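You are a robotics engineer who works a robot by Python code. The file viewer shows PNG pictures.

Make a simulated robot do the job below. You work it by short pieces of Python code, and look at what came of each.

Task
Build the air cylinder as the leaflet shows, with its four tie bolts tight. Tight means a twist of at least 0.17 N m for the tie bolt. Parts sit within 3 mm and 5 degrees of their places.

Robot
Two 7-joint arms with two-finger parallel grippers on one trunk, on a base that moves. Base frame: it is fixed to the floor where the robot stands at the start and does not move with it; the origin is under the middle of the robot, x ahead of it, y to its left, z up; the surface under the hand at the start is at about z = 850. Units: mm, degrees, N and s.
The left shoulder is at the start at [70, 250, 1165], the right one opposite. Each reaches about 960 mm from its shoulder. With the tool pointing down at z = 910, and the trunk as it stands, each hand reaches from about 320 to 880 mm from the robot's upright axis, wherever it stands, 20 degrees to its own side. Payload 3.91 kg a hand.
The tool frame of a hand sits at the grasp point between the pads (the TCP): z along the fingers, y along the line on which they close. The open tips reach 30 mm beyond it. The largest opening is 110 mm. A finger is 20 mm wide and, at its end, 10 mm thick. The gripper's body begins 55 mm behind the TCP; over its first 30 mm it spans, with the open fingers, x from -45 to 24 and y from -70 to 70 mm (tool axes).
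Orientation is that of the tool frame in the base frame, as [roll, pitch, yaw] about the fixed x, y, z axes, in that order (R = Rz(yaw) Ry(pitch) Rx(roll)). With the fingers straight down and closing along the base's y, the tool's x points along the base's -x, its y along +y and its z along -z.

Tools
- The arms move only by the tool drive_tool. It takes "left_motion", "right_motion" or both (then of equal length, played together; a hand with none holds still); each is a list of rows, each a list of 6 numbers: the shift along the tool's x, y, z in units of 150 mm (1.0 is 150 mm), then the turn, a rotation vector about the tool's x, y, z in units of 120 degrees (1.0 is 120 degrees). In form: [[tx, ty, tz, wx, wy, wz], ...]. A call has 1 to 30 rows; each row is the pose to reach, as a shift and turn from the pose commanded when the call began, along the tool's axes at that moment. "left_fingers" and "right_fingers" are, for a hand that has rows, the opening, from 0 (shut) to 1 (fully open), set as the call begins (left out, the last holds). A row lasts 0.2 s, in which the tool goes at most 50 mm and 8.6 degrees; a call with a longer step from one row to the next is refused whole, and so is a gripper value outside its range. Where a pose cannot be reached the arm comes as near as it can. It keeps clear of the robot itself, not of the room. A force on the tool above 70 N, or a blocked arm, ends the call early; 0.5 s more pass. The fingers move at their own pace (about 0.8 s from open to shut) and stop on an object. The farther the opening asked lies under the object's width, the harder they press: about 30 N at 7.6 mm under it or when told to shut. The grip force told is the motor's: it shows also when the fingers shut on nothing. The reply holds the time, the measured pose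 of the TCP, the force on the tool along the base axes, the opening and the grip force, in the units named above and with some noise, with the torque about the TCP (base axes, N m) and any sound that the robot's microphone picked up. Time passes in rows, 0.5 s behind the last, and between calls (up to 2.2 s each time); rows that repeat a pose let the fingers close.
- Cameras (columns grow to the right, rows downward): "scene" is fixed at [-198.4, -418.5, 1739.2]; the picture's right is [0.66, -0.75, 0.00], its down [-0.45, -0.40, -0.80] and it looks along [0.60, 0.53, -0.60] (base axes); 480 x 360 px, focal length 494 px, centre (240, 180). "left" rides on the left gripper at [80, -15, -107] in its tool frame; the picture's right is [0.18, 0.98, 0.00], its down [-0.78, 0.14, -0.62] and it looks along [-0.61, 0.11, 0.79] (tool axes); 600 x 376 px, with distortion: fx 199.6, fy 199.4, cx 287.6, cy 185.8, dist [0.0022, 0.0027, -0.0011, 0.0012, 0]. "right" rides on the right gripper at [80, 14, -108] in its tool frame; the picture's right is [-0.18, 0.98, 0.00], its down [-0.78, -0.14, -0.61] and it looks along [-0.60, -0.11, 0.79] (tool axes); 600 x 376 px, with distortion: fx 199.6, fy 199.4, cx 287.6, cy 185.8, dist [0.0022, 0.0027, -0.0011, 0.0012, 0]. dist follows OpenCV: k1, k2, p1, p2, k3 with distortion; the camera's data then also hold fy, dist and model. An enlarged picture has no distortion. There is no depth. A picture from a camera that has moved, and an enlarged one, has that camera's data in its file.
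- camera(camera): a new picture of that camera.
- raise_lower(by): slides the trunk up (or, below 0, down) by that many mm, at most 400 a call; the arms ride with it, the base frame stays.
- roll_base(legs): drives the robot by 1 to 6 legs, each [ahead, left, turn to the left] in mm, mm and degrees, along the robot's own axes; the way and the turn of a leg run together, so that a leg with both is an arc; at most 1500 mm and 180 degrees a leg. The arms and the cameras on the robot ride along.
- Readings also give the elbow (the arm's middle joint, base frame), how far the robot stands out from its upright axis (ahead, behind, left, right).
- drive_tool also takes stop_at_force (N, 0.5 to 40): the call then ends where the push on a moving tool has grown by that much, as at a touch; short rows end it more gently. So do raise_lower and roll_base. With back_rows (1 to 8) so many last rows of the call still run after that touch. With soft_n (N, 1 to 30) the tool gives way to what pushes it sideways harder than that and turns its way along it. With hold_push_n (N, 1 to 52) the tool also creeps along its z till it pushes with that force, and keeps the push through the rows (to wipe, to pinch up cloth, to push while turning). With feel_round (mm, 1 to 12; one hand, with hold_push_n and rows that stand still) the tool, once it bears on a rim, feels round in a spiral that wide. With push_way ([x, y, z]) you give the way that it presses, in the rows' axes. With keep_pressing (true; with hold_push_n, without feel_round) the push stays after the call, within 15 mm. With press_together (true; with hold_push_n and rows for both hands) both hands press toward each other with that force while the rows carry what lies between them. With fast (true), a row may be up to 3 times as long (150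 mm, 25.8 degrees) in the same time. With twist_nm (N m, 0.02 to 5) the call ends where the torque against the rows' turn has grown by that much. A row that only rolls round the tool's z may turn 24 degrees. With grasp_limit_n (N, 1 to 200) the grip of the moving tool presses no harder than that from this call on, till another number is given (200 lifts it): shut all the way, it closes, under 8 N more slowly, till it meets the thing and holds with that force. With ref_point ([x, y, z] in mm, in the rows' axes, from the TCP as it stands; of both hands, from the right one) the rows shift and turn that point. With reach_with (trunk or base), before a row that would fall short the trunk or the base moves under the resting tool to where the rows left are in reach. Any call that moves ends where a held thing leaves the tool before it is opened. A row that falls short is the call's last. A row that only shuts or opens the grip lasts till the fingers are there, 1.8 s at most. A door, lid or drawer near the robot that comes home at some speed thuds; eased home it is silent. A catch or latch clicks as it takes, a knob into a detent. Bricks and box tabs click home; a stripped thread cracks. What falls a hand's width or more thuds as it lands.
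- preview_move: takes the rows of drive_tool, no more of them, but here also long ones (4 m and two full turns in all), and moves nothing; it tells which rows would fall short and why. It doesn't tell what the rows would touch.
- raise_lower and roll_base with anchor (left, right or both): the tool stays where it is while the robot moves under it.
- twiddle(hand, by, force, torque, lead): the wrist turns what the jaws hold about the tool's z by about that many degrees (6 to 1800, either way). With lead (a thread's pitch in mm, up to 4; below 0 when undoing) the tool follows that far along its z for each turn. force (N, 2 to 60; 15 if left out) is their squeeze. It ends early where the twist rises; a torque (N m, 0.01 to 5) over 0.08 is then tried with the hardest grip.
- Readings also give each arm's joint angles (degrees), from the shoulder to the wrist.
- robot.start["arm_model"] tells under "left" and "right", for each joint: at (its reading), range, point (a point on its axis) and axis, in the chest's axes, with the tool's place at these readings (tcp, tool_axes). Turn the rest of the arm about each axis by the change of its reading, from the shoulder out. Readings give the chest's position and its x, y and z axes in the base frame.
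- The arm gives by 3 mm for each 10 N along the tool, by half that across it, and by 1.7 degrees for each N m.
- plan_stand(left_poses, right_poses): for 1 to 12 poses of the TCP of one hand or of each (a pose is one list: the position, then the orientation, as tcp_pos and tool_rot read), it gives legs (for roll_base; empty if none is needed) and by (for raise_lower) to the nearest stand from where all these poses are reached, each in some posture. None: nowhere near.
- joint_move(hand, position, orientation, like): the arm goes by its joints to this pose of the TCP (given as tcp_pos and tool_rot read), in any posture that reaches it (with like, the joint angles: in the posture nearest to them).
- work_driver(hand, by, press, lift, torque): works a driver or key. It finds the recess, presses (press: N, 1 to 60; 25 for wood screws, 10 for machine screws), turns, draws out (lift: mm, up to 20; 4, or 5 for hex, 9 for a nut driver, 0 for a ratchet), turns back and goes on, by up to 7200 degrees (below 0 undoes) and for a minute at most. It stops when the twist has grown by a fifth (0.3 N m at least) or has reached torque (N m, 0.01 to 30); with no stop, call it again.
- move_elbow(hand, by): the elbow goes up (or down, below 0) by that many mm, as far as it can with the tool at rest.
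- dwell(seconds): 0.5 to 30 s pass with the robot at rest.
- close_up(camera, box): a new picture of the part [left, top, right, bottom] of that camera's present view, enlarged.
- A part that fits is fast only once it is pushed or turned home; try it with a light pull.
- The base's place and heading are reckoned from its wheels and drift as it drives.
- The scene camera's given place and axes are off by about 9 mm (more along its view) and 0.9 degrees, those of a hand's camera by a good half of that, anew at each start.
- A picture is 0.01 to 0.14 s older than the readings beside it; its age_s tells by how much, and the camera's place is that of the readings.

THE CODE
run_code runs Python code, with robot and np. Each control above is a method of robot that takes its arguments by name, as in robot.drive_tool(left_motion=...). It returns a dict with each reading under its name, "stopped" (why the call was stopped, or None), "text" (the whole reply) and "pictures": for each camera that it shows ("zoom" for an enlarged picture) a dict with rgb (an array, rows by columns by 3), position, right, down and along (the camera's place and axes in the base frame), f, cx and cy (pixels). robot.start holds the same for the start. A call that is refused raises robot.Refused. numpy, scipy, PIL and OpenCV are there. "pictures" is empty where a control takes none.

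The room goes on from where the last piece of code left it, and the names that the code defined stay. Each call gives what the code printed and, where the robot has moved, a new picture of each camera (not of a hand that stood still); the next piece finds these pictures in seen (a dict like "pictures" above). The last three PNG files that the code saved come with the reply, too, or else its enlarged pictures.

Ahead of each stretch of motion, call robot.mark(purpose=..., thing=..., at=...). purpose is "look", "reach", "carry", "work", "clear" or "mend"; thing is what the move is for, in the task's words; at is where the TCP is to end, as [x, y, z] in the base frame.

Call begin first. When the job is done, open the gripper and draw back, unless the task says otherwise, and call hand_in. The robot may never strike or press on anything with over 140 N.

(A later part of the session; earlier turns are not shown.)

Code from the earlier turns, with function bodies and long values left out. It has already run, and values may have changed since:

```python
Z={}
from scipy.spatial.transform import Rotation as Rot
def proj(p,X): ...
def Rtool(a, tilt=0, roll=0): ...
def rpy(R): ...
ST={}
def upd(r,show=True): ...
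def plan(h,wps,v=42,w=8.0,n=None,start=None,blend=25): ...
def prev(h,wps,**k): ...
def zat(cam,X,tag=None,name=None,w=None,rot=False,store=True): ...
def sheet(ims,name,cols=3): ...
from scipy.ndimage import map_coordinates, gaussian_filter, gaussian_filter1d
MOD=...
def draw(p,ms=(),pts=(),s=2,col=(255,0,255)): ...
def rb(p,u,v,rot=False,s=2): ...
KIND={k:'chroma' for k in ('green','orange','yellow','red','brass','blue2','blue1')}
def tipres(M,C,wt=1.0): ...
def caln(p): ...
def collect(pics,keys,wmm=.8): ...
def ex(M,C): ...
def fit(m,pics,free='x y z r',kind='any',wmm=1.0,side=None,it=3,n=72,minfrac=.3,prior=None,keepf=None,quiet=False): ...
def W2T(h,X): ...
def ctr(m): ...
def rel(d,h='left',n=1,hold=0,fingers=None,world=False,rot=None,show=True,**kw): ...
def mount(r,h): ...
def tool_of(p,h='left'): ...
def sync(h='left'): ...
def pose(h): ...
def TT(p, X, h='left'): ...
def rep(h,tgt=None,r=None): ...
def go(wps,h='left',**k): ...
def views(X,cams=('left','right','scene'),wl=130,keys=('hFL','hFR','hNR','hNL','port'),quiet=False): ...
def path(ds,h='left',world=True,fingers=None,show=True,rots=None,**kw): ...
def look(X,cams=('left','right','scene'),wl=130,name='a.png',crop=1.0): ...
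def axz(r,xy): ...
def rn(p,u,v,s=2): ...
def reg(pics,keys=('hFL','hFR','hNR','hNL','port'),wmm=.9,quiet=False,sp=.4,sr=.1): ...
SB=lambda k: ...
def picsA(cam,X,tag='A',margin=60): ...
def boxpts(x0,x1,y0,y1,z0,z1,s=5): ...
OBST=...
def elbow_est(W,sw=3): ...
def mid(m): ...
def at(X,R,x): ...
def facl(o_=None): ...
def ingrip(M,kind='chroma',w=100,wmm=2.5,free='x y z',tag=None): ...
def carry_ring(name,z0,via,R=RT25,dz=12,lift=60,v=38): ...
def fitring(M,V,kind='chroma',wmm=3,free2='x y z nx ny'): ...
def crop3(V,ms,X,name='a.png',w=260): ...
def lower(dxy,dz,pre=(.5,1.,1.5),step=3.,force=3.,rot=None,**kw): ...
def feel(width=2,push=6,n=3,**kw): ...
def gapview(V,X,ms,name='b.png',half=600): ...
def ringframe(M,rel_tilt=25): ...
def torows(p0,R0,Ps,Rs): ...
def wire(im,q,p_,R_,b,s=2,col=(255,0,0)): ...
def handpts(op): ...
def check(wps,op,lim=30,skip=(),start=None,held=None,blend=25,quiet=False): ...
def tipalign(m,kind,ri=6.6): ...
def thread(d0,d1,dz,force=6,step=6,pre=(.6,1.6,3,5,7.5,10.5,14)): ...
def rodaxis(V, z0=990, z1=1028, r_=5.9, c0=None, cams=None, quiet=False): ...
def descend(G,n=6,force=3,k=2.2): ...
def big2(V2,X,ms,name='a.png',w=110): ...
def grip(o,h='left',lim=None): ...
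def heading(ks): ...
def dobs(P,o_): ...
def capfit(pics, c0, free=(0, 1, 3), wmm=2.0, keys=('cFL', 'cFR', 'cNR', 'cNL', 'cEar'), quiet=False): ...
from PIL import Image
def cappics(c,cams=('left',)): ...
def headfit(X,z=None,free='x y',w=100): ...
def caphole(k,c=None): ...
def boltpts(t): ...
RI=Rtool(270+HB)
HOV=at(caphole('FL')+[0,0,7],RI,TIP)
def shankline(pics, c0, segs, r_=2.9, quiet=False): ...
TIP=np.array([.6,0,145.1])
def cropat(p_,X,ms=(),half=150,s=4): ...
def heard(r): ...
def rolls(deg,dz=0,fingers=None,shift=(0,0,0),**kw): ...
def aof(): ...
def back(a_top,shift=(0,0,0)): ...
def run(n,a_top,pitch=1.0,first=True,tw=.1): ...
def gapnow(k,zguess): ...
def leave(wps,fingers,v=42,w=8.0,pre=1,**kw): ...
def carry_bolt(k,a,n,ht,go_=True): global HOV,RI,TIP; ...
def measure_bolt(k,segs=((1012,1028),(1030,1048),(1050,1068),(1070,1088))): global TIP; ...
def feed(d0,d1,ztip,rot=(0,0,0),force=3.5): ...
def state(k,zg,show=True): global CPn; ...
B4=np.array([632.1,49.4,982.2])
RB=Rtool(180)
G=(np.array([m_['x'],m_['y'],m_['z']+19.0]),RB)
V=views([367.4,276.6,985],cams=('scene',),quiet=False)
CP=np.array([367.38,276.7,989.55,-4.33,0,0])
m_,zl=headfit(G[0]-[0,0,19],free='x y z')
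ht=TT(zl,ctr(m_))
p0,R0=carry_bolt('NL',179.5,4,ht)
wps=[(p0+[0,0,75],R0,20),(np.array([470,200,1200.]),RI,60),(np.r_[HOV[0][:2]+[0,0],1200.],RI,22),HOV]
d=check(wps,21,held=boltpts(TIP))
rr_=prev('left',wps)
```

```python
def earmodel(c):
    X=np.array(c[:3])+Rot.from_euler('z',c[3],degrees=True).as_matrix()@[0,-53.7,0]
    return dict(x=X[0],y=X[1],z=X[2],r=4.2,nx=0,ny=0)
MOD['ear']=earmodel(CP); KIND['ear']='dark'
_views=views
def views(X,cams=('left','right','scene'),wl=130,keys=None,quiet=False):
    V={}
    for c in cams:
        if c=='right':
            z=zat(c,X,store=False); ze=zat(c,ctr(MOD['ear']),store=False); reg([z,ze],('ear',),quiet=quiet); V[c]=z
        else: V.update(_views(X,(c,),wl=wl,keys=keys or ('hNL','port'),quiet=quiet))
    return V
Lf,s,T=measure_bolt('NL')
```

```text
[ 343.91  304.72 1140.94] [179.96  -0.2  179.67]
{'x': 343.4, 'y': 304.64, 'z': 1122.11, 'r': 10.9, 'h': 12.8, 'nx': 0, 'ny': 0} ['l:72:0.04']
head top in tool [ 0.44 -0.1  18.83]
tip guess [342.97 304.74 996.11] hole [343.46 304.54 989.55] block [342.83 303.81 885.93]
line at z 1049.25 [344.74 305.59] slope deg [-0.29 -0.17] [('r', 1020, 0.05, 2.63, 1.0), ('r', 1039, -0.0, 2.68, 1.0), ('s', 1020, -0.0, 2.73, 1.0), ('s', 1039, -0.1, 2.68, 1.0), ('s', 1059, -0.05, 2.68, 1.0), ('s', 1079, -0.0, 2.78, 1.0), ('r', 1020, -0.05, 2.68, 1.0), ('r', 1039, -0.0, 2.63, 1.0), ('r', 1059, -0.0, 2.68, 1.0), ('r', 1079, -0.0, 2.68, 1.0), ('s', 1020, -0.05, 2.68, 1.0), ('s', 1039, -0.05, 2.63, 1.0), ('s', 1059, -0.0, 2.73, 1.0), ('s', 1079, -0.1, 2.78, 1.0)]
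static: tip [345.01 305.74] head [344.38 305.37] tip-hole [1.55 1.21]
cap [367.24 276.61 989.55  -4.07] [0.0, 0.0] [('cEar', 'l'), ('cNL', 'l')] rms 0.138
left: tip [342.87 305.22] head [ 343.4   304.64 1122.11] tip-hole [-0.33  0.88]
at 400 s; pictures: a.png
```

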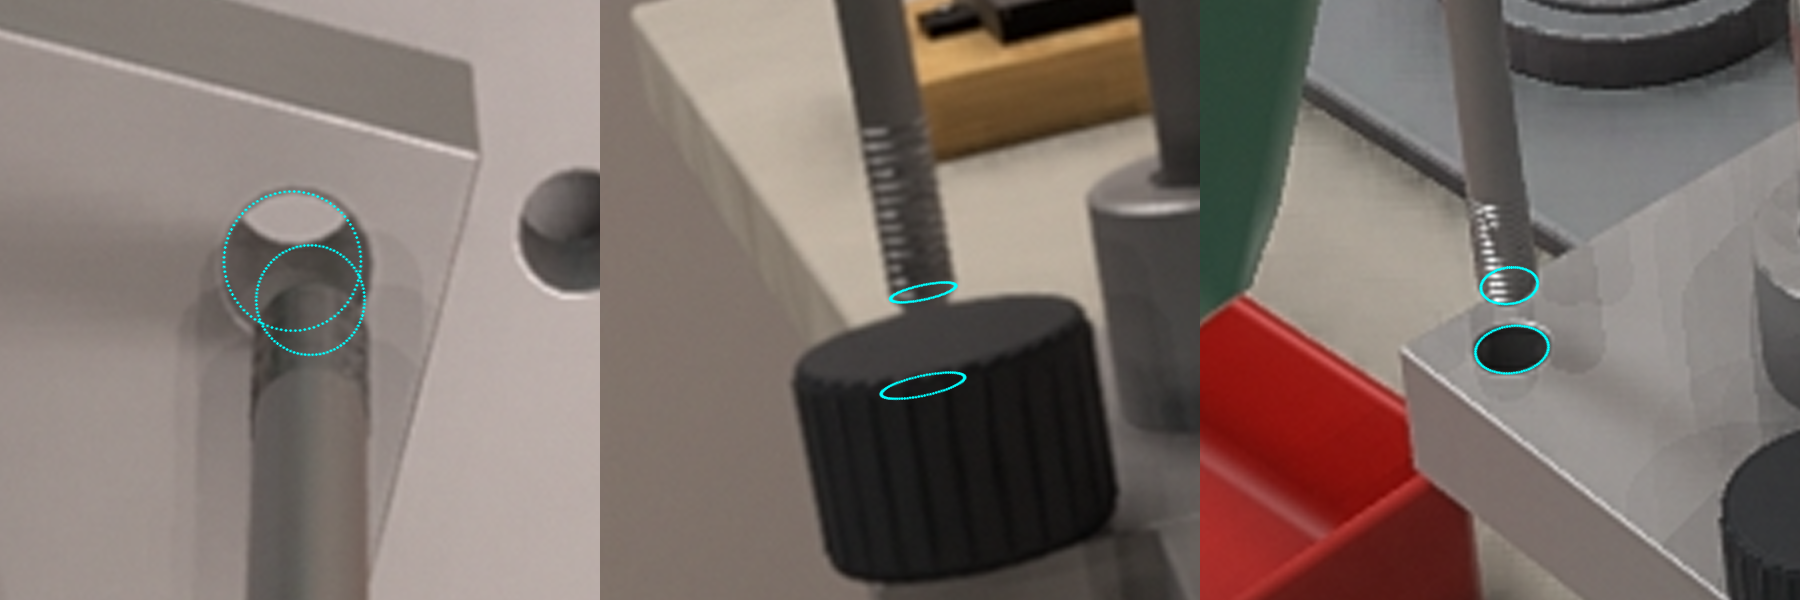

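```python
r=feed((-1.3,-.85),(-.4,-.2),T[2],rot=(-.5,.55,0))
```

```text
t=406.9 left pos [ 343.1  305.8 1026.4] rot [-179.6, -0.8, 179.1] F [-2.2, -0.3, -0.6] T [0.01, 0.03, 0.01] open 21.0 grip 17.0
   q [100.9, 69.7, -93.9, 130.2, 97.7, -92.4, 59.7] elbow [145.0, 616.6, 1201.4] chest [-78.9, -0.1, 1170.8]
   err [-0.41  1.28  4.17] [ 0.06  0.05 -0.56]
   >> stopped in row 24 (left hand): the force on the tool changed by as much as was asked; the commanded pose now lies on the row's line, as far along as the tool got ["stopped in row 24 (left hand): the force on the tool changed by as much as was asked; the commanded pose now lies on the row's line, as far along as the tool got"]
at 407 s; pictures: scene, left
```

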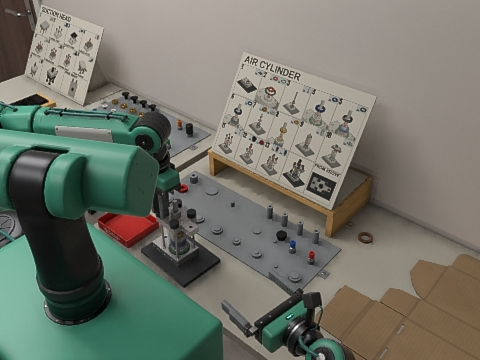

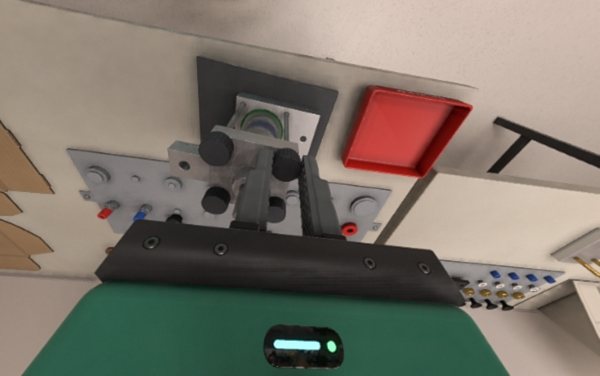

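```python
def state2(zg):
    sync('left'); p,R=pose('left'); print(p,rpy(R))
    m_,zh=headfit([p[0],p[1],zg],free='x y z'); ht=TT(zh,ctr(m_)); print('head top in tool',ht)
    ims=[zat('right',[367.4,276.6,985],store=False)['rgb'],zat('scene',[367.4,276.6,985],store=False)['rgb'],draw(zh,[m_],s=1),zat('right',[367,276,900],store=False)['rgb'],zat('scene',[367,276,900],store=False)['rgb']]
    sheet(ims,'a.png',cols=3); return ht
ht=state2(1007)
```

```text
[ 342.28  304.42 1025.23] [-179.62   -0.85  179.15]
{'x': 340.49, 'y': 304.18, 'z': 1006.31, 'r': 10.9, 'h': 12.8, 'nx': 0, 'ny': 0} ['l:69:0.04']
head top in tool [ 1.51 -0.14 18.94]
at 407 s; pictures: a.png
```

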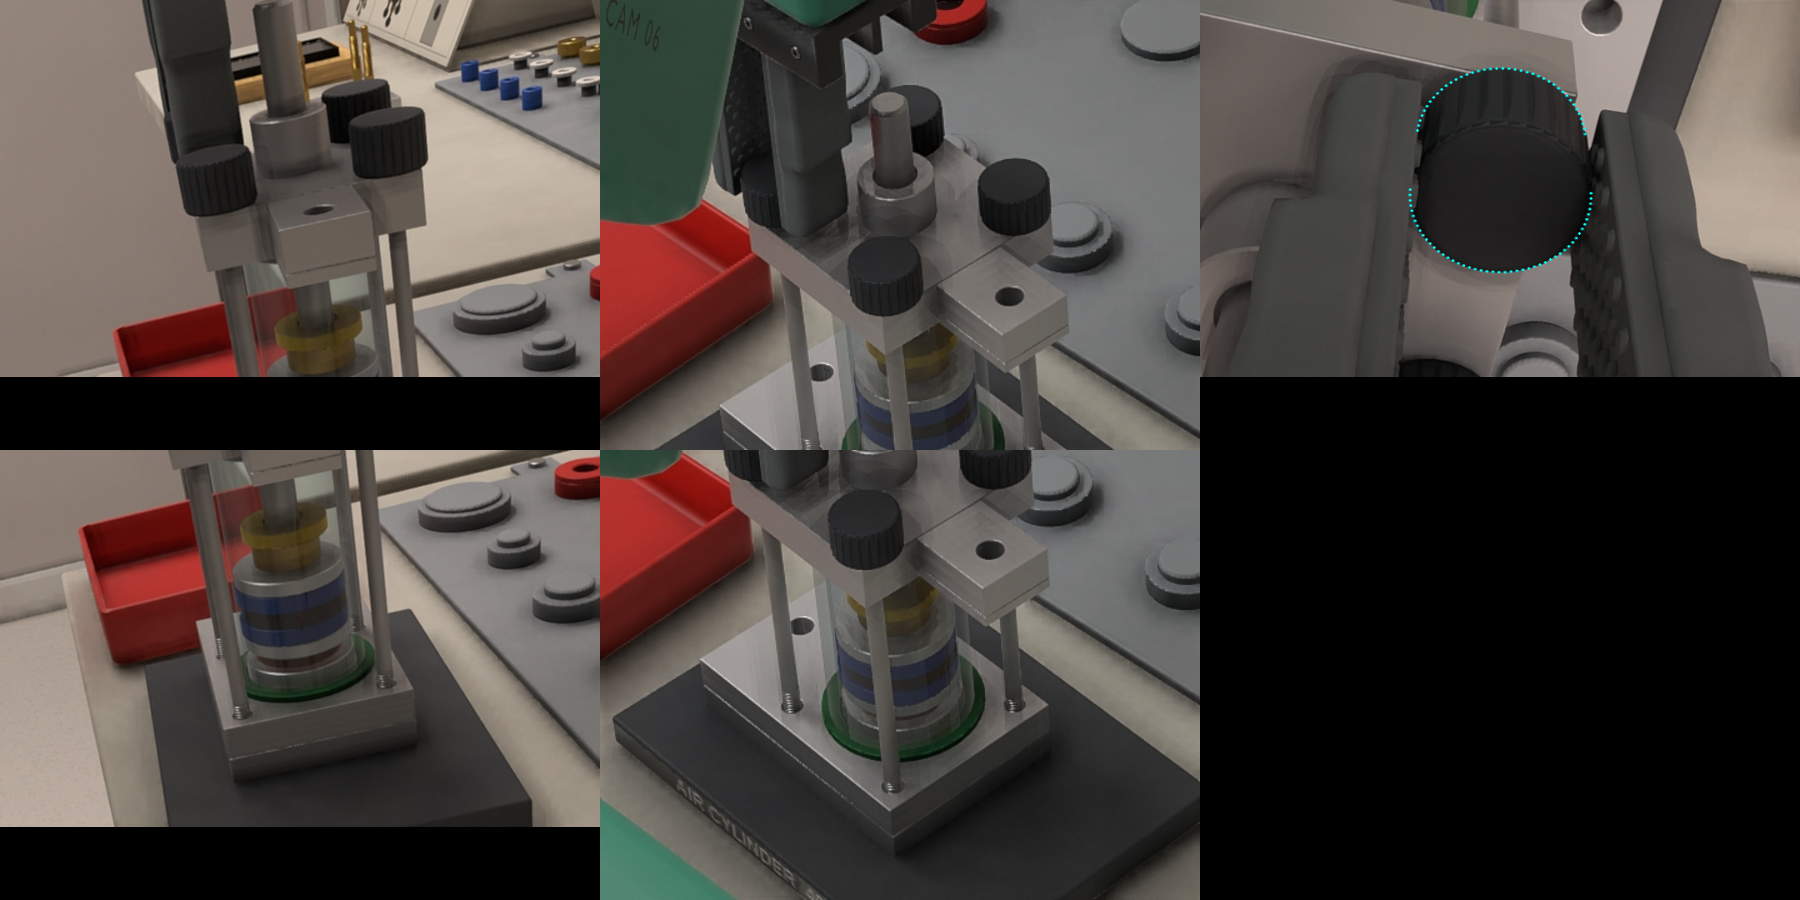

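```python
def back_to(pos,a):
    p0,R0=pose('left'); rv=np.degrees(Rot.from_matrix(R0.T@Rtool(a)).as_rotvec()); n=int(np.ceil(abs(rv[2])/23.9)); fr=[0]+list(np.linspace(0,1,n+1)[1:])
    # the small tilt goes first with the opening row, then pure rolls
    Rt=Rot.from_matrix(R0.T@Rtool(a)); Rz=Rot.from_rotvec([0,0,np.radians(rv[2])]); tilt=Rt*Rz.inv()
    rows=[np.degrees((tilt*Rot.from_rotvec([0,0,np.radians(rv[2]*f)])).as_rotvec()) for f in fr]
    d=(np.array(pos)-p0)@R0
    r=path([d*f for f in fr],world=False,rots=rows,fingers=28,show=False)
    print(f"t{ST['time']} back pos {ST['left_tcp_pos']} rot {ST['left_tool_rot']} F {ST['left_wrist_force']} op {ST['left_opening']}",r['stopped'] or ''); return r
robot.mark(purpose='work',thing='tie bolt',at=[342.,304.3,1022.5])
r=rolls(96,dz=.27,fingers=18.3,shift=(-1.9,-1.4,0),twist_nm=.1)
if not r['stopped']:
    back_to([340.4,304.2,1025.6],178.8)
    ht=state2(1006)
```

```text
t408.4 +96 pos [342.1, 304.0, 1025.9] yaw 83.2 F [3.4, -1.3, 0.2] T [0.0, -0.05, 0.0] op 21.2 g 9.5 elb 1194.8  
t410.9 back pos [341.2, 305.1, 1025.5] rot [179.9, 0.1, 178.9] F [0.2, 0.3, -0.2] op 28.1 
[ 340.98  305.27 1025.27] [179.81   0.16 178.87]
{'x': 341.16, 'y': 303.74, 'z': 1006.29, 'r': 10.9, 'h': 12.8, 'nx': 0, 'ny': 0} ['l:70:0.04']
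head top in tool [-0.16 -1.59 18.98]
at 411 s; pictures: scene, left, a.png
```

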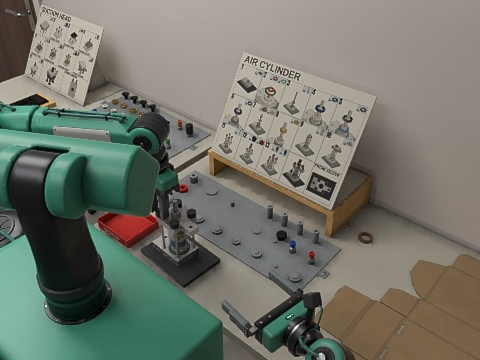

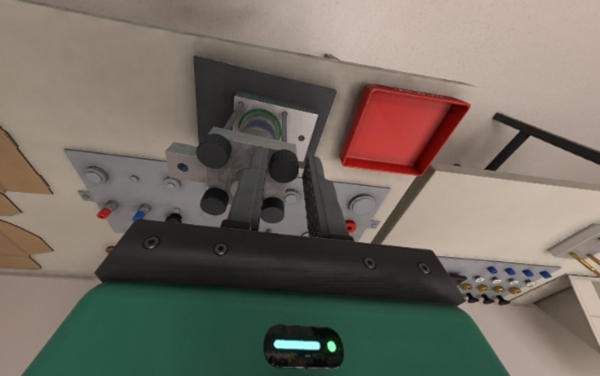

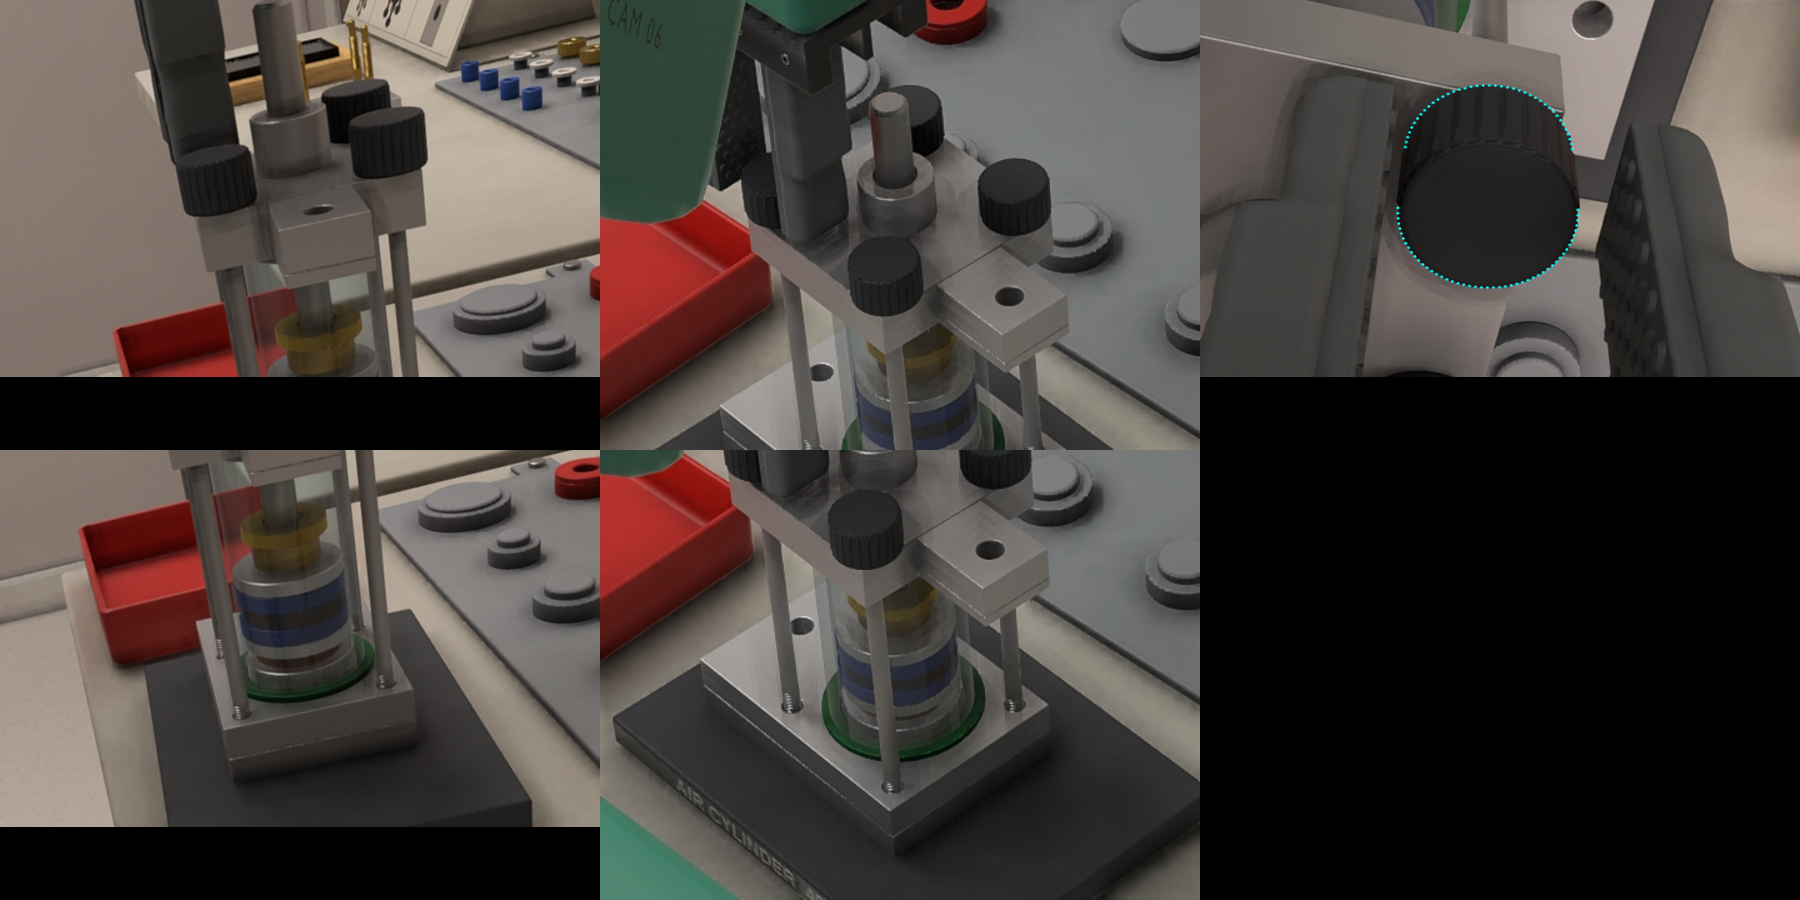

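```python
def rolls(deg,dz=0,fingers=None,shift=(0,0,0),pre=(0,0,0),step=24,**kw):
    n=int(np.ceil(abs(deg)/step-1e-6)); fr=[0]+list(np.linspace(0,1,n+1)[1:])
    p0,R0=pose('left'); sh=np.array(shift,float)@R0; pr=np.array(pre,float)@R0
    r=path([pr+sh*f+[0,0,dz*f] for f in fr],world=False,rots=[[0,0,deg*f] for f in fr],fingers=fingers,show=False,**kw)
    print(f"t{ST['time']} {deg:+.0f} pos {ST['left_tcp_pos']} yaw {ST['left_tool_rot'][2]} F {ST['left_wrist_force']} T {ST['left_torque']} op {ST['left_opening']} g {ST['left_grasp_force']} elb {ST['left_elbow'][2]}",r['stopped'] or '',heard(r) or '')
    return r
r=rolls(96,dz=.27,fingers=18.3,pre=(.1,-1.3,0),twist_nm=.1)
if not r['stopped']: r=run(13,178.8,tw=.1)
```

```text
t412.5 +96 pos [341.0, 304.0, 1025.2] yaw 82.9 F [-1.8, 0.7, -0.5] T [0.03, 0.03, 0.03] op 21.1 g 11.8 elb 1192.3  
t414.0 -96 pos [341.2, 304.3, 1025.2] yaw 179.2 F [0.1, 0.3, 0.0] T [-0.05, -0.06, -0.03] op 28.2 g 0.0 elb 1197.1  
t415.8 +96 pos [341.0, 304.2, 1025.0] yaw 82.7 F [-2.4, 0.3, 2.3] T [-0.07, 0.02, 0.03] op 20.8 g 11.6 elb 1195.0  
t417.4 -96 pos [341.3, 304.2, 1025.0] yaw 179.0 F [0.3, 0.9, 0.1] T [-0.03, -0.03, 0.01] op 28.1 g 0.1 elb 1200.0  
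t419.1 +96 pos [341.1, 304.0, 1024.7] yaw 82.9 F [0.2, -1.0, -0.3] T [-0.04, -0.08, 0.01] op 20.9 g 8.7 elb 1195.1  
t420.6 -96 pos [343.0, 304.4, 1024.6] yaw 179.2 F [0.7, -0.2, 0.0] T [0.02, 0.01, -0.02] op 27.8 g 0.2 elb 1199.0  
t422.6 +96 pos [342.8, 304.6, 1024.6] yaw 83.0 F [-1.9, 0.2, 0.2] T [-0.03, 0.01, -0.06] op 21.0 g 8.8 elb 1191.5  
t424.3 -96 pos [343.0, 304.6, 1024.4] yaw 179.2 F [0.1, 0.8, 0.0] T [-0.03, 0.04, 0.01] op 27.9 g 0.1 elb 1198.8  
t426.0 +96 pos [343.3, 304.7, 1024.2] yaw 82.9 F [1.3, -1.1, -0.1] T [-0.06, 0.04, 0.07] op 20.8 g 9.1 elb 1190.7  
t427.6 -96 pos [343.7, 304.9, 1024.4] yaw 179.1 F [0.1, -0.4, -0.6] T [0.01, -0.04, 0.0] op 27.8 g 0.1 elb 1194.4  
t429.3 +96 pos [342.0, 303.6, 1024.5] yaw 82.6 F [-1.8, 0.9, 2.4] T [0.03, -0.01, -0.01] op 20.9 g 10.0 elb 1193.7  
t431.6 -96 pos [341.9, 304.2, 1025.0] yaw 178.9 F [-0.5, 0.4, -0.3] T [0.0, 0.01, 0.0] op 28.2 g 0.1 elb 1197.1  
t433.3 +96 pos [342.2, 305.1, 1024.6] yaw 82.6 F [1.7, 2.8, 0.3] T [0.01, -0.01, 0.04] op 21.2 g 11.6 elb 1192.1  
t435.0 -96 pos [342.3, 303.9, 1025.3] yaw 178.9 F [-0.5, 0.1, 0.5] T [-0.03, 0.0, -0.03] op 28.2 g 0.1 elb 1198.6  
t436.8 +96 pos [341.1, 304.0, 1024.1] yaw 82.6 F [-1.4, 1.2, 2.2] T [0.07, -0.03, 0.01] op 21.0 g 11.0 elb 1192.6  
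t438.5 -96 pos [340.7, 303.9, 1023.7] yaw 178.9 F [-0.6, 0.3, -0.1] T [0.0, 0.02, 0.01] op 28.3 g 0.0 elb 1198.7  
t440.2 +96 pos [342.0, 304.1, 1022.8] yaw 82.7 F [2.1, 2.1, 0.0] T [0.07, 0.04, 0.04] op 20.8 g 8.6 elb 1191.7  
t442.1 -96 pos [342.6, 302.1, 1023.1] yaw 179.0 F [0.8, 0.8, 0.2] T [0.01, -0.01, 0.0] op 27.8 g 0.0 elb 1197.5  
t443.9 +96 pos [342.8, 305.0, 1023.2] yaw 82.9 F [0.5, 3.7, 0.7] T [0.05, -0.09, 0.05] op 20.8 g 8.4 elb 1197.2  
t445.5 -96 pos [342.9, 304.1, 1022.8] yaw 179.1 F [-0.7, 0.1, 0.2] T [-0.01, -0.01, 0.0] op 27.8 g 0.1 elb 1194.0  
t447.4 +96 pos [343.3, 304.5, 1022.5] yaw 82.8 F [-2.3, 1.9, -0.1] T [-0.03, 0.11, -0.02] op 21.1 g 9.6 elb 1192.0  
t449.1 -96 pos [342.3, 304.1, 1023.8] yaw 178.9 F [1.2, 0.3, 0.4] T [0.01, -0.01, 0.02] op 28.0 g 0.1 elb 1194.1  
t450.8 +96 pos [341.7, 305.0, 1022.2] yaw 83.1 F [1.8, 2.4, 0.1] T [0.04, 0.1, 0.0] op 21.4 g 11.7 elb 1193.6  
t452.3 -96 pos [341.5, 303.6, 1022.2] yaw 178.9 F [0.3, 0.1, 0.2] T [-0.03, 0.0, 0.0] op 28.0 g 0.0 elb 1195.9  
t454.0 +96 pos [343.2, 304.5, 1023.5] yaw 82.7 F [1.3, 2.4, 0.0] T [0.01, -0.02, 0.07] op 21.1 g 11.6 elb 1188.3  
t455.5 -96 pos [342.6, 303.1, 1021.3] yaw 179.0 F [0.2, -1.2, -0.8] T [-0.02, 0.02, 0.03] op 28.0 g 0.1 elb 1193.4  
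t457.4 +96 pos [342.5, 303.6, 1022.2] yaw 116.9 F [-0.1, 0.5, 0.4] T [0.02, -0.05, -0.06] op 20.9 g 8.6 elb 1193.7 stopped in row 5 (left hand): the torque grew by the amount asked; the commanded pose is now the measured one
at 457 s; pictures: scene, left
```

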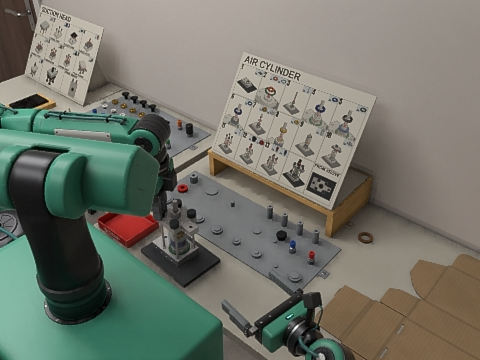

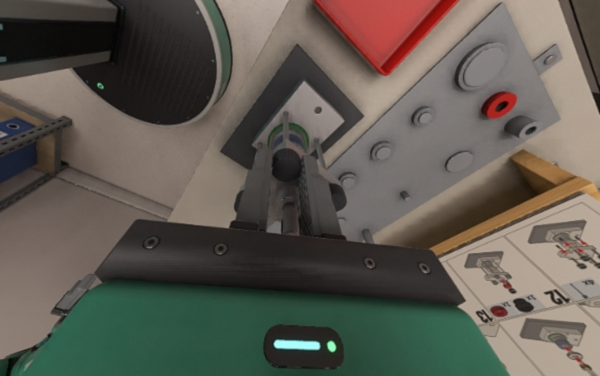

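```python
print(r['text'].split('\n')[-3:])
r=upd(robot.twiddle(hand='left',by=32,force=25,torque=0.25,lead=1.0),False); rep('left',None,r)
```

```text
['chest position: [-78.7, 1.5, 1170.7]', 'chest axes: [[1.0, -0.0015, -0.0028], [0.0015, 1.0, -0.0004], [0.0028, 0.0004, 1.0]]', 'stopped in row 5 (left hand): the torque grew by the amount asked; the commanded pose is now the measured one']
t=463.0 left pos [ 342.4  303.6 1022.2] rot [179.8, 0.0, 85.5] F [-0.6, -0.1, -0.2] T [-0.01, -0.02, -0.01] open 32.3 grip 0.1
   q [77.2, 68.5, -67.8, 131.2, 93.0, -100.7, -32.5] elbow [149.0, 614.9, 1142.0] chest [-77.4, -0.4, 1172.1]
   >> None ['left_mean force: [-0.39, 0.55, -0.03]', 'fingers rolled: 32.0', 'strokes: 1']
at 463 s; pictures: scene, left
```

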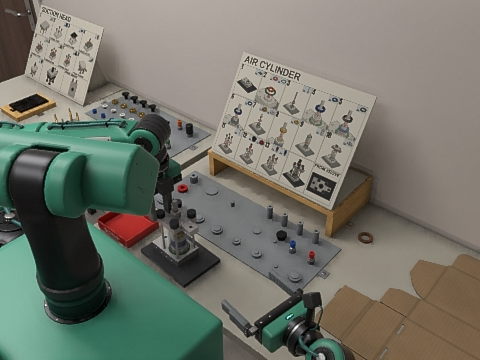

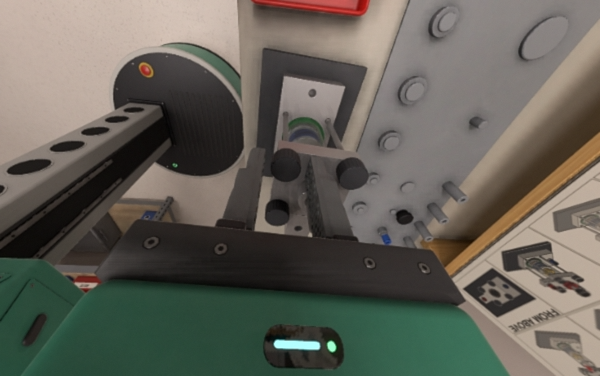

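```python
ht=state2(1003.5)
R=pose('left')[1]; sh=R@[ht[0],ht[1],0]+[0,0,np.clip(19.0-ht[2],-1,1)]
back(178.8,shift=sh)
r=rolls(96,dz=.27,fingers=14.5,step=10,twist_nm=.22)
```

```text
[ 342.85  304.03 1022.08] [179.84   0.03  85.42]
{'x': 342.64, 'y': 305.01, 'z': 1002.78, 'r': 10.9, 'h': 12.8, 'nx': 0, 'ny': 0} ['l:69:0.02']
head top in tool [ 0.97 -0.34 19.3 ]
t464.8 -93 pos [341.9, 305.4, 1022.7] yaw 178.9 F [-0.3, -0.1, -0.2] T [0.02, 0.02, 0.01] op 28.6 g 0.0 elb 1146.7  
t468.9 +96 pos [342.0, 305.3, 1022.8] yaw 119.5 F [-1.0, 0.4, 0.4] T [0.03, 0.04, -0.08] op 20.3 g 23.4 elb 1143.4 stopped in row 8 (left hand): the torque grew by the amount asked; the commanded pose is now the measured one
at 469 s; pictures: scene, left, a.png
```

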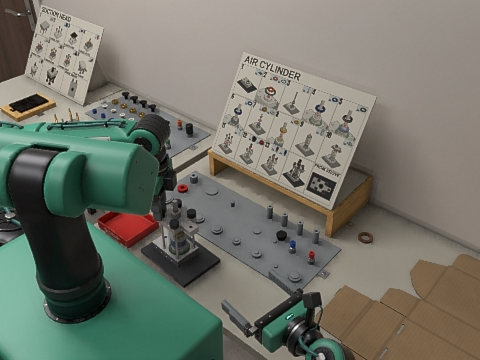

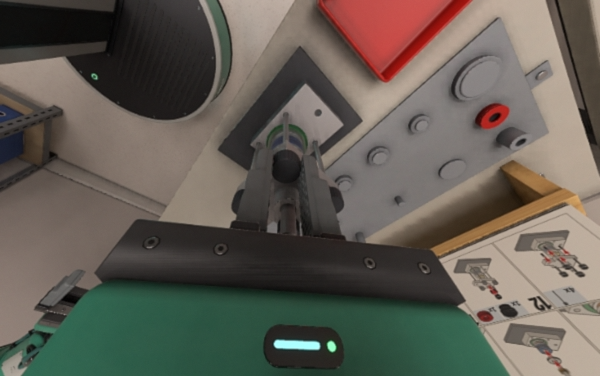

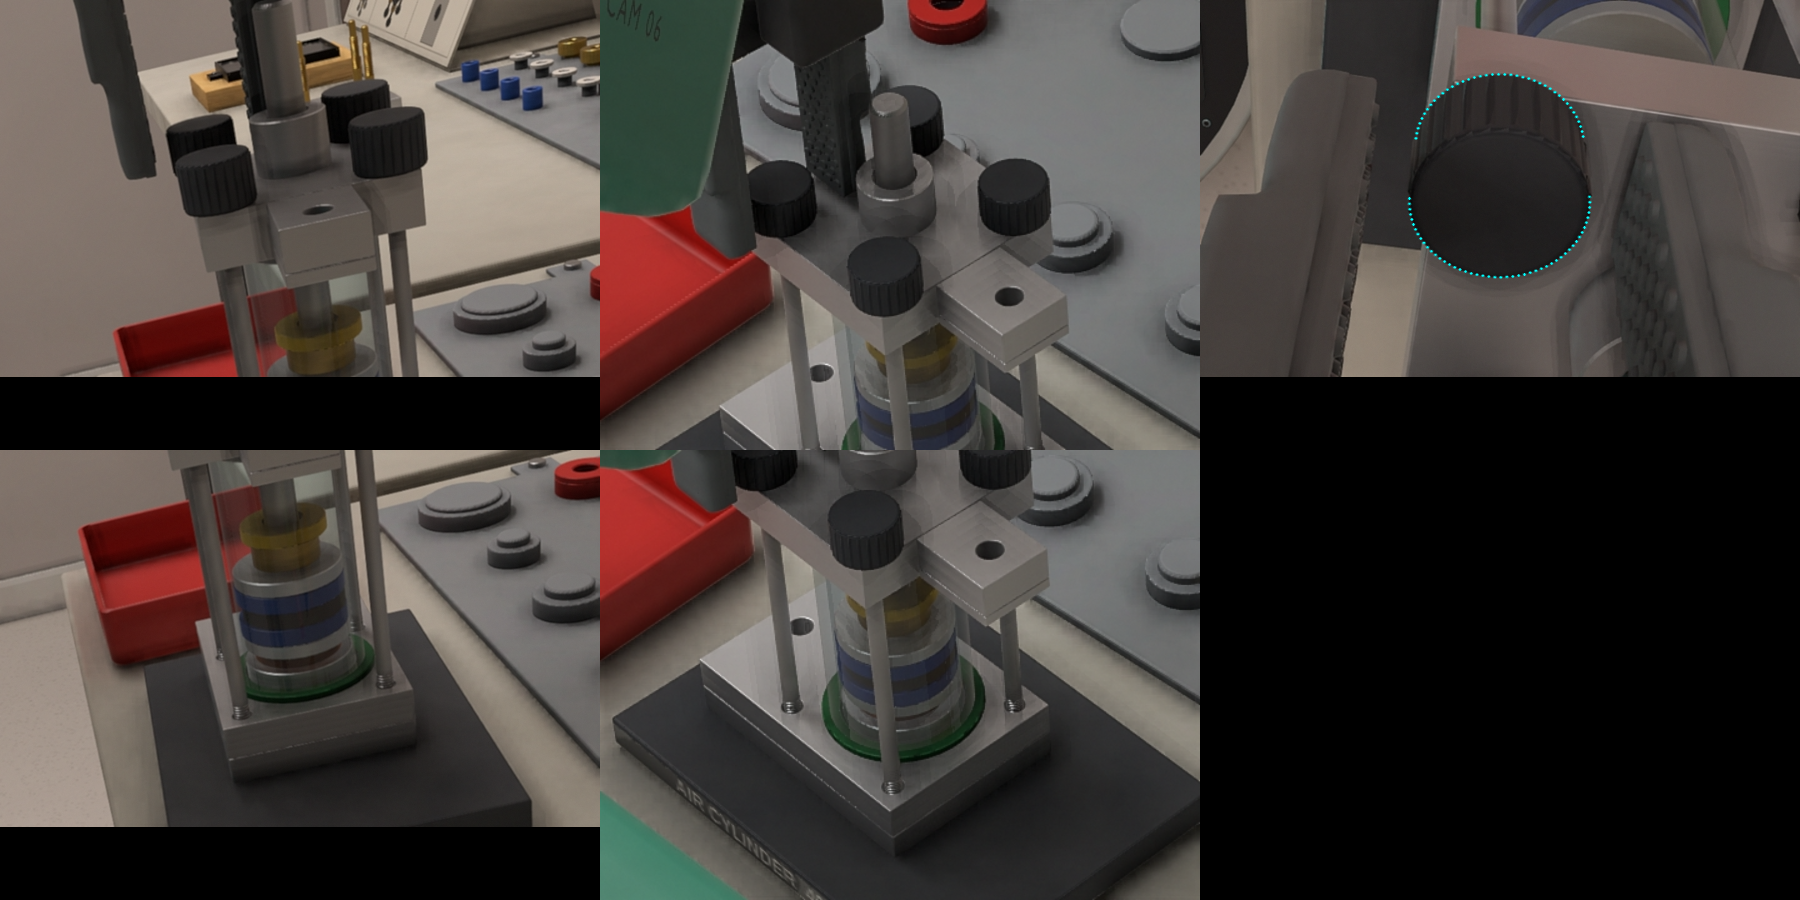

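```python
r=rolls(25,dz=.07,step=5,twist_nm=.42)
print([l for l in r['text'].split('\n') if l.startswith('left')])
```

```text
t471.3 +25 pos [342.1, 305.4, 1022.7] yaw 95.3 F [2.1, -0.3, 0.0] T [0.0, -0.02, 0.21] op 20.4 g 24.5 elb 1143.8  
['left_tcp_pos: [342.1, 305.4, 1022.7]', 'left_tool_rot: [180.0, 0.1, 95.3]', 'left_wrist_force: [2.1, -0.3, 0.0]', 'left_torque: [0.0, -0.02, 0.21]', 'left_opening: 20.4', 'left_grasp_force: 24.5', 'left_joint angles: [75.7, 68.6, -66.3, 131.3, 92.7, -101.0, -22.6]', 'left_elbow: [149.4, 617.8, 1143.8]', "left joints allow a turn about the tool's z of: [140.0, -190.0]"]
at 471 s; pictures: scene, left
```

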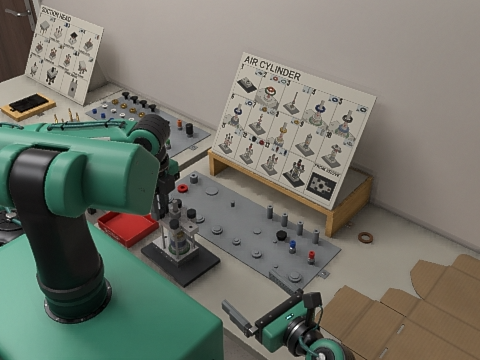

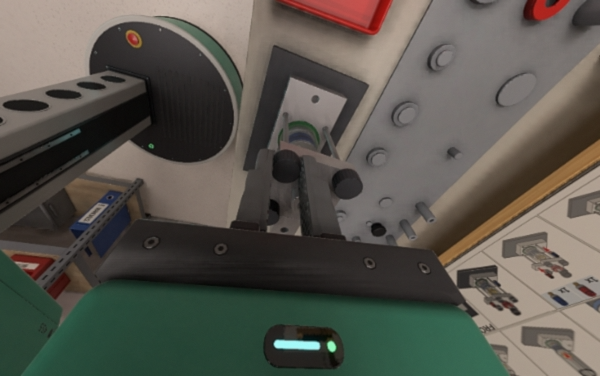

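```python
HEAD={'FL':(394.6,300.9),'NR':(339.6,252.2),'FR':(391.3,249.1),'NL':(342.8,304.3)}
ATOP={'FL':270.2,'NR':270.2,'FR':178.8,'NL':178.8}
OBST['headNL']=(*HEAD['NL'],11,1003.7); OBST['capboss']=(367.4,276.7,12.3,1005.6)
def hop(k,ztop=1076,over=True,via=None):
    sync('left'); p0,R0=pose('left'); R1=Rtool(ATOP[k]); H=np.array(HEAD[k])
    wps=[(np.r_[p0[:2],ztop],R0,10)]+(via or [])+[(np.r_[H,ztop],R1,10),(np.r_[H,1043.],R1)]
    d=check(wps,29,lim=12); n=len(plan('left',wps,v=30,w=8)[0]); print('rows',n)
    if d>0.5 and n<29:
        robot.mark(purpose='reach',thing='tie bolt',at=[float(H[0]),float(H[1]),1022.5])
        return leave(wps,29,v=30)
r=hop('FR')
```

```text
clear: headNL/finger 3.1 at [ 342.  304. 1024.]; cap/finger 4.4 at [ 342.  304. 1024.]; capboss/finger 6.9 at [ 342.  304. 1024.]; rod/finger 8.9 at [ 391.  249. 1059.]; headFR/finger 9.9 at [ 391.  249. 1043.] | lowest finger 993.7
rows 16
t=475.3 left pos [ 389.8  248.4 1042.5] rot [179.9, -0.2, 177.9] F [1.1, -0.2, 0.4] T [0.02, -0.03, 0.01] open 29.5 grip 0.0
   q [85.5, 56.8, -74.7, 123.3, 94.2, -101.2, 64.6] elbow [225.6, 571.8, 1161.2] chest [-77.1, -0.5, 1175.3]
   err [-1.5 -0.7 -0.5] [ 0.11  0.2  -0.9 ]
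at 475 s; pictures: scene, left
```

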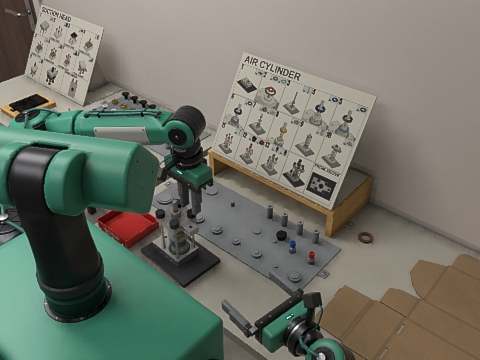

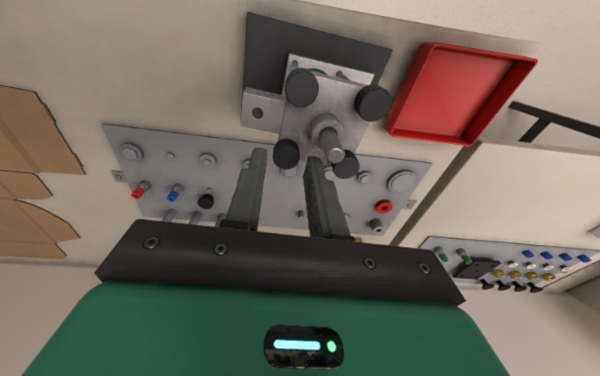

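```python
def onto(k):
    sync('left'); print(pose('left')[0],rpy(pose('left')[1]))
    m_,zh=headfit([*HEAD[k],1003.3],free='x y z'); Image.fromarray(draw(zh,[m_],s=1)).save('a.png')
    if np.linalg.norm(ctr(m_)-[*HEAD[k],1003.3])>3.5: print('odd fit'); return None
    return descend((ctr(m_)+[0,0,19.5],Rtool(ATOP[k])),n=4,force=3,k=4)
r=onto('FR')
if r and not r['stopped']:
    robot.mark(purpose='work',thing='tie bolt',at=[391.3,249.1,1022.3])
    r=rolls(96,dz=.27,fingers=14.5,step=16,twist_nm=.36)
```

```text
[ 390.98  249.33 1043.03] [179.74  -0.1  178.02]
{'x': 391.53, 'y': 249.66, 'z': 1004.2, 'r': 10.9, 'h': 12.8, 'nx': 0, 'ny': 0} ['l:71:0.03']
t=476.4 left pos [ 389.7  251.  1024.3] rot [-179.8, 0.0, 178.8] F [-0.1, -0.2, -0.2] T [-0.02, -0.03, 0.01] open 29.5 grip 0.1
   q [83.5, 57.4, -75.5, 123.8, 91.9, -99.1, 65.0] elbow [221.5, 575.9, 1157.1] chest [-77.0, -0.5, 1175.3]
   err [-1.83  1.34  0.6 ] [-0.2  0.  -0. ]
t478.5 +96 pos [391.1, 249.0, 1023.6] yaw 82.8 F [-3.4, 2.3, 0.8] T [-0.01, 0.0, 0.18] op 20.3 g 23.5 elb 1144.6
at 479 s; pictures: scene, left, a.png
```

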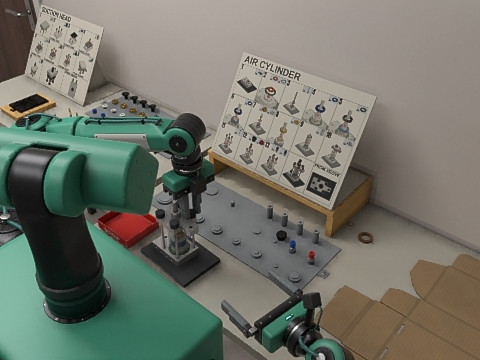

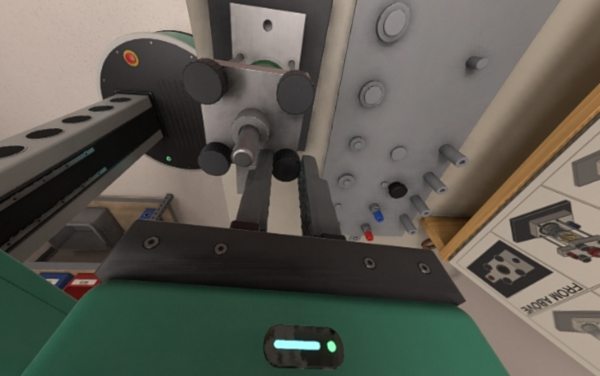

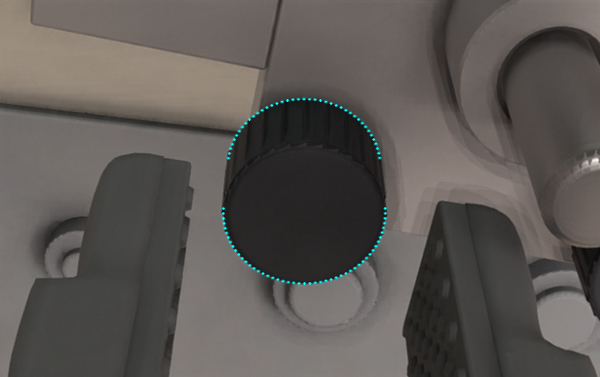

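```python
def topup(deg,tw=.38):
    rolls(-deg,fingers=28)
    return rolls(deg,dz=deg/360,fingers=14.5,step=10,twist_nm=tw)
sync('left'); p,R=pose('left'); m_,zh0=headfit([p[0],p[1],1003],free='x y z'); print(TT(zh0,ctr(m_)))
r=topup(45)
zh1=zat('left',ctr(m_)+[0,0,-6],store=False,w=100)
G_=lambda i:np.clip((i/255.)**.5*300,0,255).astype(np.uint8)
sheet([G_(zh0['rgb']),G_(zh1['rgb'])],'a.png',cols=2)
```

```text
{'x': 391.34, 'y': 249.96, 'z': 1002.73, 'r': 10.9, 'h': 12.8, 'nx': 0, 'ny': 0} ['l:70:0.03']
[ 0.23 -0.16 20.16]
t480.0 -45 pos [390.8, 249.0, 1023.4] yaw 128.0 F [-0.1, 0.0, 0.3] T [0.0, -0.02, -0.02] op 28.4 g 0.1 elb 1151.9  
t482.6 +45 pos [391.1, 249.5, 1023.3] yaw 83.3 F [1.5, -0.9, 0.4] T [0.0, -0.03, 0.14] op 20.5 g 22.1 elb 1147.7
at 483 s; pictures: scene, a.png
```

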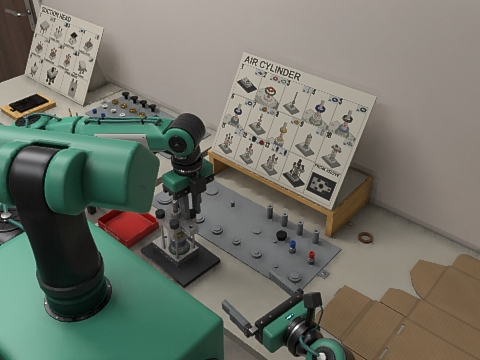

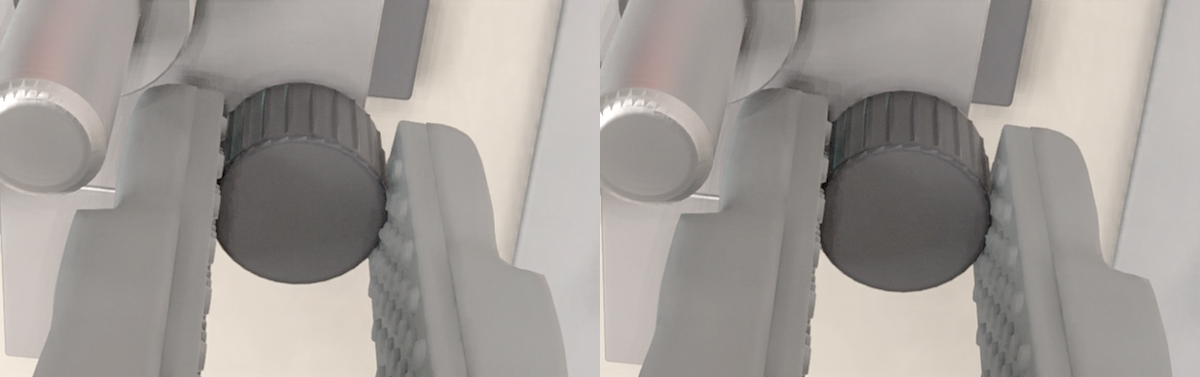

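```python
r=upd(robot.drive_tool(left_motion=[[0]*6]*2,left_fingers=0.,grasp_limit_n=200),False); print(ST['left_torque'],ST['left_opening'],ST['left_grasp_force'])
def knurl(X):
    # phase of the 24 ridges of the head, in the tool's frame, from the hand camera
    sync('left'); m_,z=headfit(X,free='x y z'); q=caln(z); R=pose('left')[1]; a0=np.arctan2(R[1,0],R[0,0])
    th=np.radians(np.arange(-50,50.01,.25)); P=np.array([[[m_['x']+10.8*np.cos(a0+t),m_['y']+10.8*np.sin(a0+t),m_['z']-d] for t in th] for d in np.arange(2.5,11,.25)])
    uv=proj(q,P.reshape(-1,3)); g=map_coordinates(np.log(z['rgb'].astype(float).mean(2)+5),[uv[:,1],uv[:,0]],order=1).reshape(P.shape[:2]).mean(0)
    g=g-gaussian_filter1d(g,40); w=np.hanning(len(g)); ns=np.arange(14,40); A=[np.sum(w*g*np.exp(-1j*n*th)) for n in ns]; n=ns[np.argmax(np.abs(A))]
    ph=-np.degrees(np.angle(np.sum(w*g*np.exp(-1j*24*th))))/24
    print('ridges',n,'phase in tool',round(ph,2),'a',round(np.degrees(a0),2),'world',round((ph+np.degrees(a0))%15,2)); return z
z0=knurl(ctr(m_))
r=rolls(7.5,step=2.5)
z1=knurl(ctr(m_))
sheet([G_(z0['rgb']),G_(z1['rgb'])],'a.png',cols=2)
```

```text
[-0.04, -0.04, 0.1] 20.4 29.6
{'x': 392.1, 'y': 250.17, 'z': 1003.69, 'r': 10.9, 'h': 12.8, 'nx': 0, 'ny': 0} ['l:70:0.04']
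ridges 24 phase in tool -3.98 a 82.91 world 3.93
t484.3 +8 pos [391.2, 249.5, 1023.3] yaw 75.9 F [3.8, -0.1, 0.3] T [0.03, 0.0, 0.24] op 20.4 g 29.4 elb 1148.5  
{'x': 391.37, 'y': 248.3, 'z': 1001.74, 'r': 10.9, 'h': 12.8, 'nx': 0, 'ny': 0} ['l:71:0.03']
ridges 23 phase in tool -3.92 a 76.06 world 12.13
at 484 s; pictures: scene, left, a.png
```

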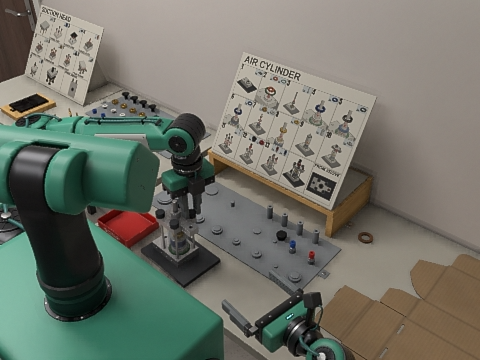

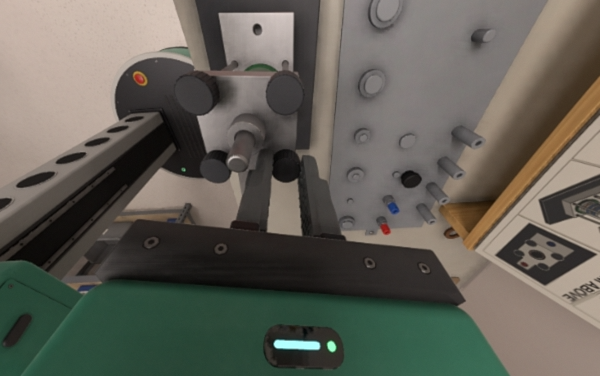

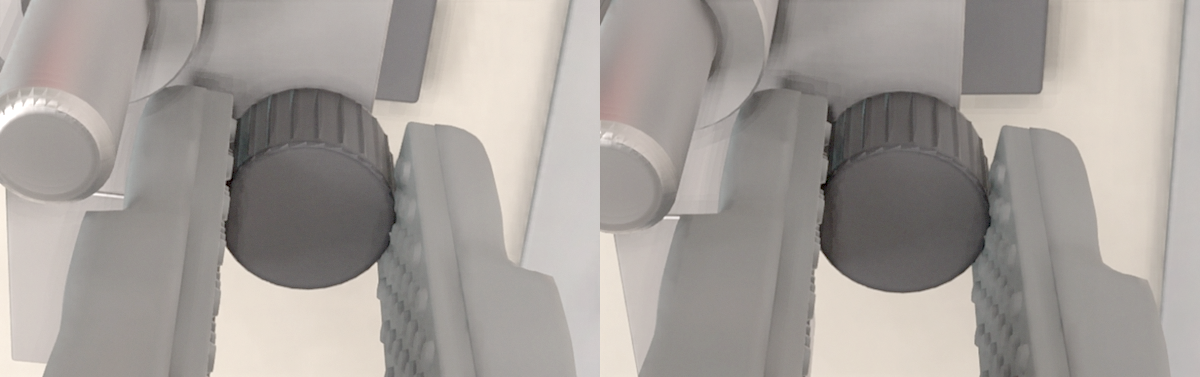

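```python
ATOP['FL']=90.2; ATOP['NR']=90.2
sync('left'); p0,R0=pose('left'); R1=Rtool(90.2); H=np.array(HEAD['FL'])
wps=[(np.r_[p0[:2],1044],R0,8),(np.array([414,272,1047.]),R1,22),(np.r_[H,1043.],R1)]
d=check(wps,27,lim=12)
print(robot.preview_move(left_motion=torows(p0,R0,np.array([np.r_[H,1023]]*5),np.array([Rtool(a) for a in (90,66,42,18,-6)])))['text'])
if d>-1:
    robot.mark(purpose='reach',thing='tie bolt',at=[float(H[0]),float(H[1]),1022.5])
    r=leave(wps,27,v=22)
```

```text
clear: capboss/finger 1.0 at [ 392.  249. 1024.]; headFR/finger 2.2 at [ 392.  249. 1024.]; rod/finger 4.1 at [ 392.  249. 1024.]; cap/finger 4.2 at [ 392.  249. 1024.]; ear/finger 4.3 at [ 392.  249. 1024.]; headFL/finger 9.6 at [ 395.  301. 1043.] | lowest finger 993.7
every row is in reach
t=486.5 left pos [ 393.7  302.  1044.5] rot [180.0, 0.2, 89.5] F [0.4, 0.2, 1.1] T [0.03, -0.02, -0.01] open 27.2 grip 0.0
   q [82.8, 63.6, -71.4, 122.0, 93.7, -101.8, -32.3] elbow [186.0, 600.2, 1158.3] chest [-76.7, 0.2, 1175.3]
   err [-0.9  1.1  1.5] [-0.2  0.  -0.7]
at 487 s; pictures: scene, left
```

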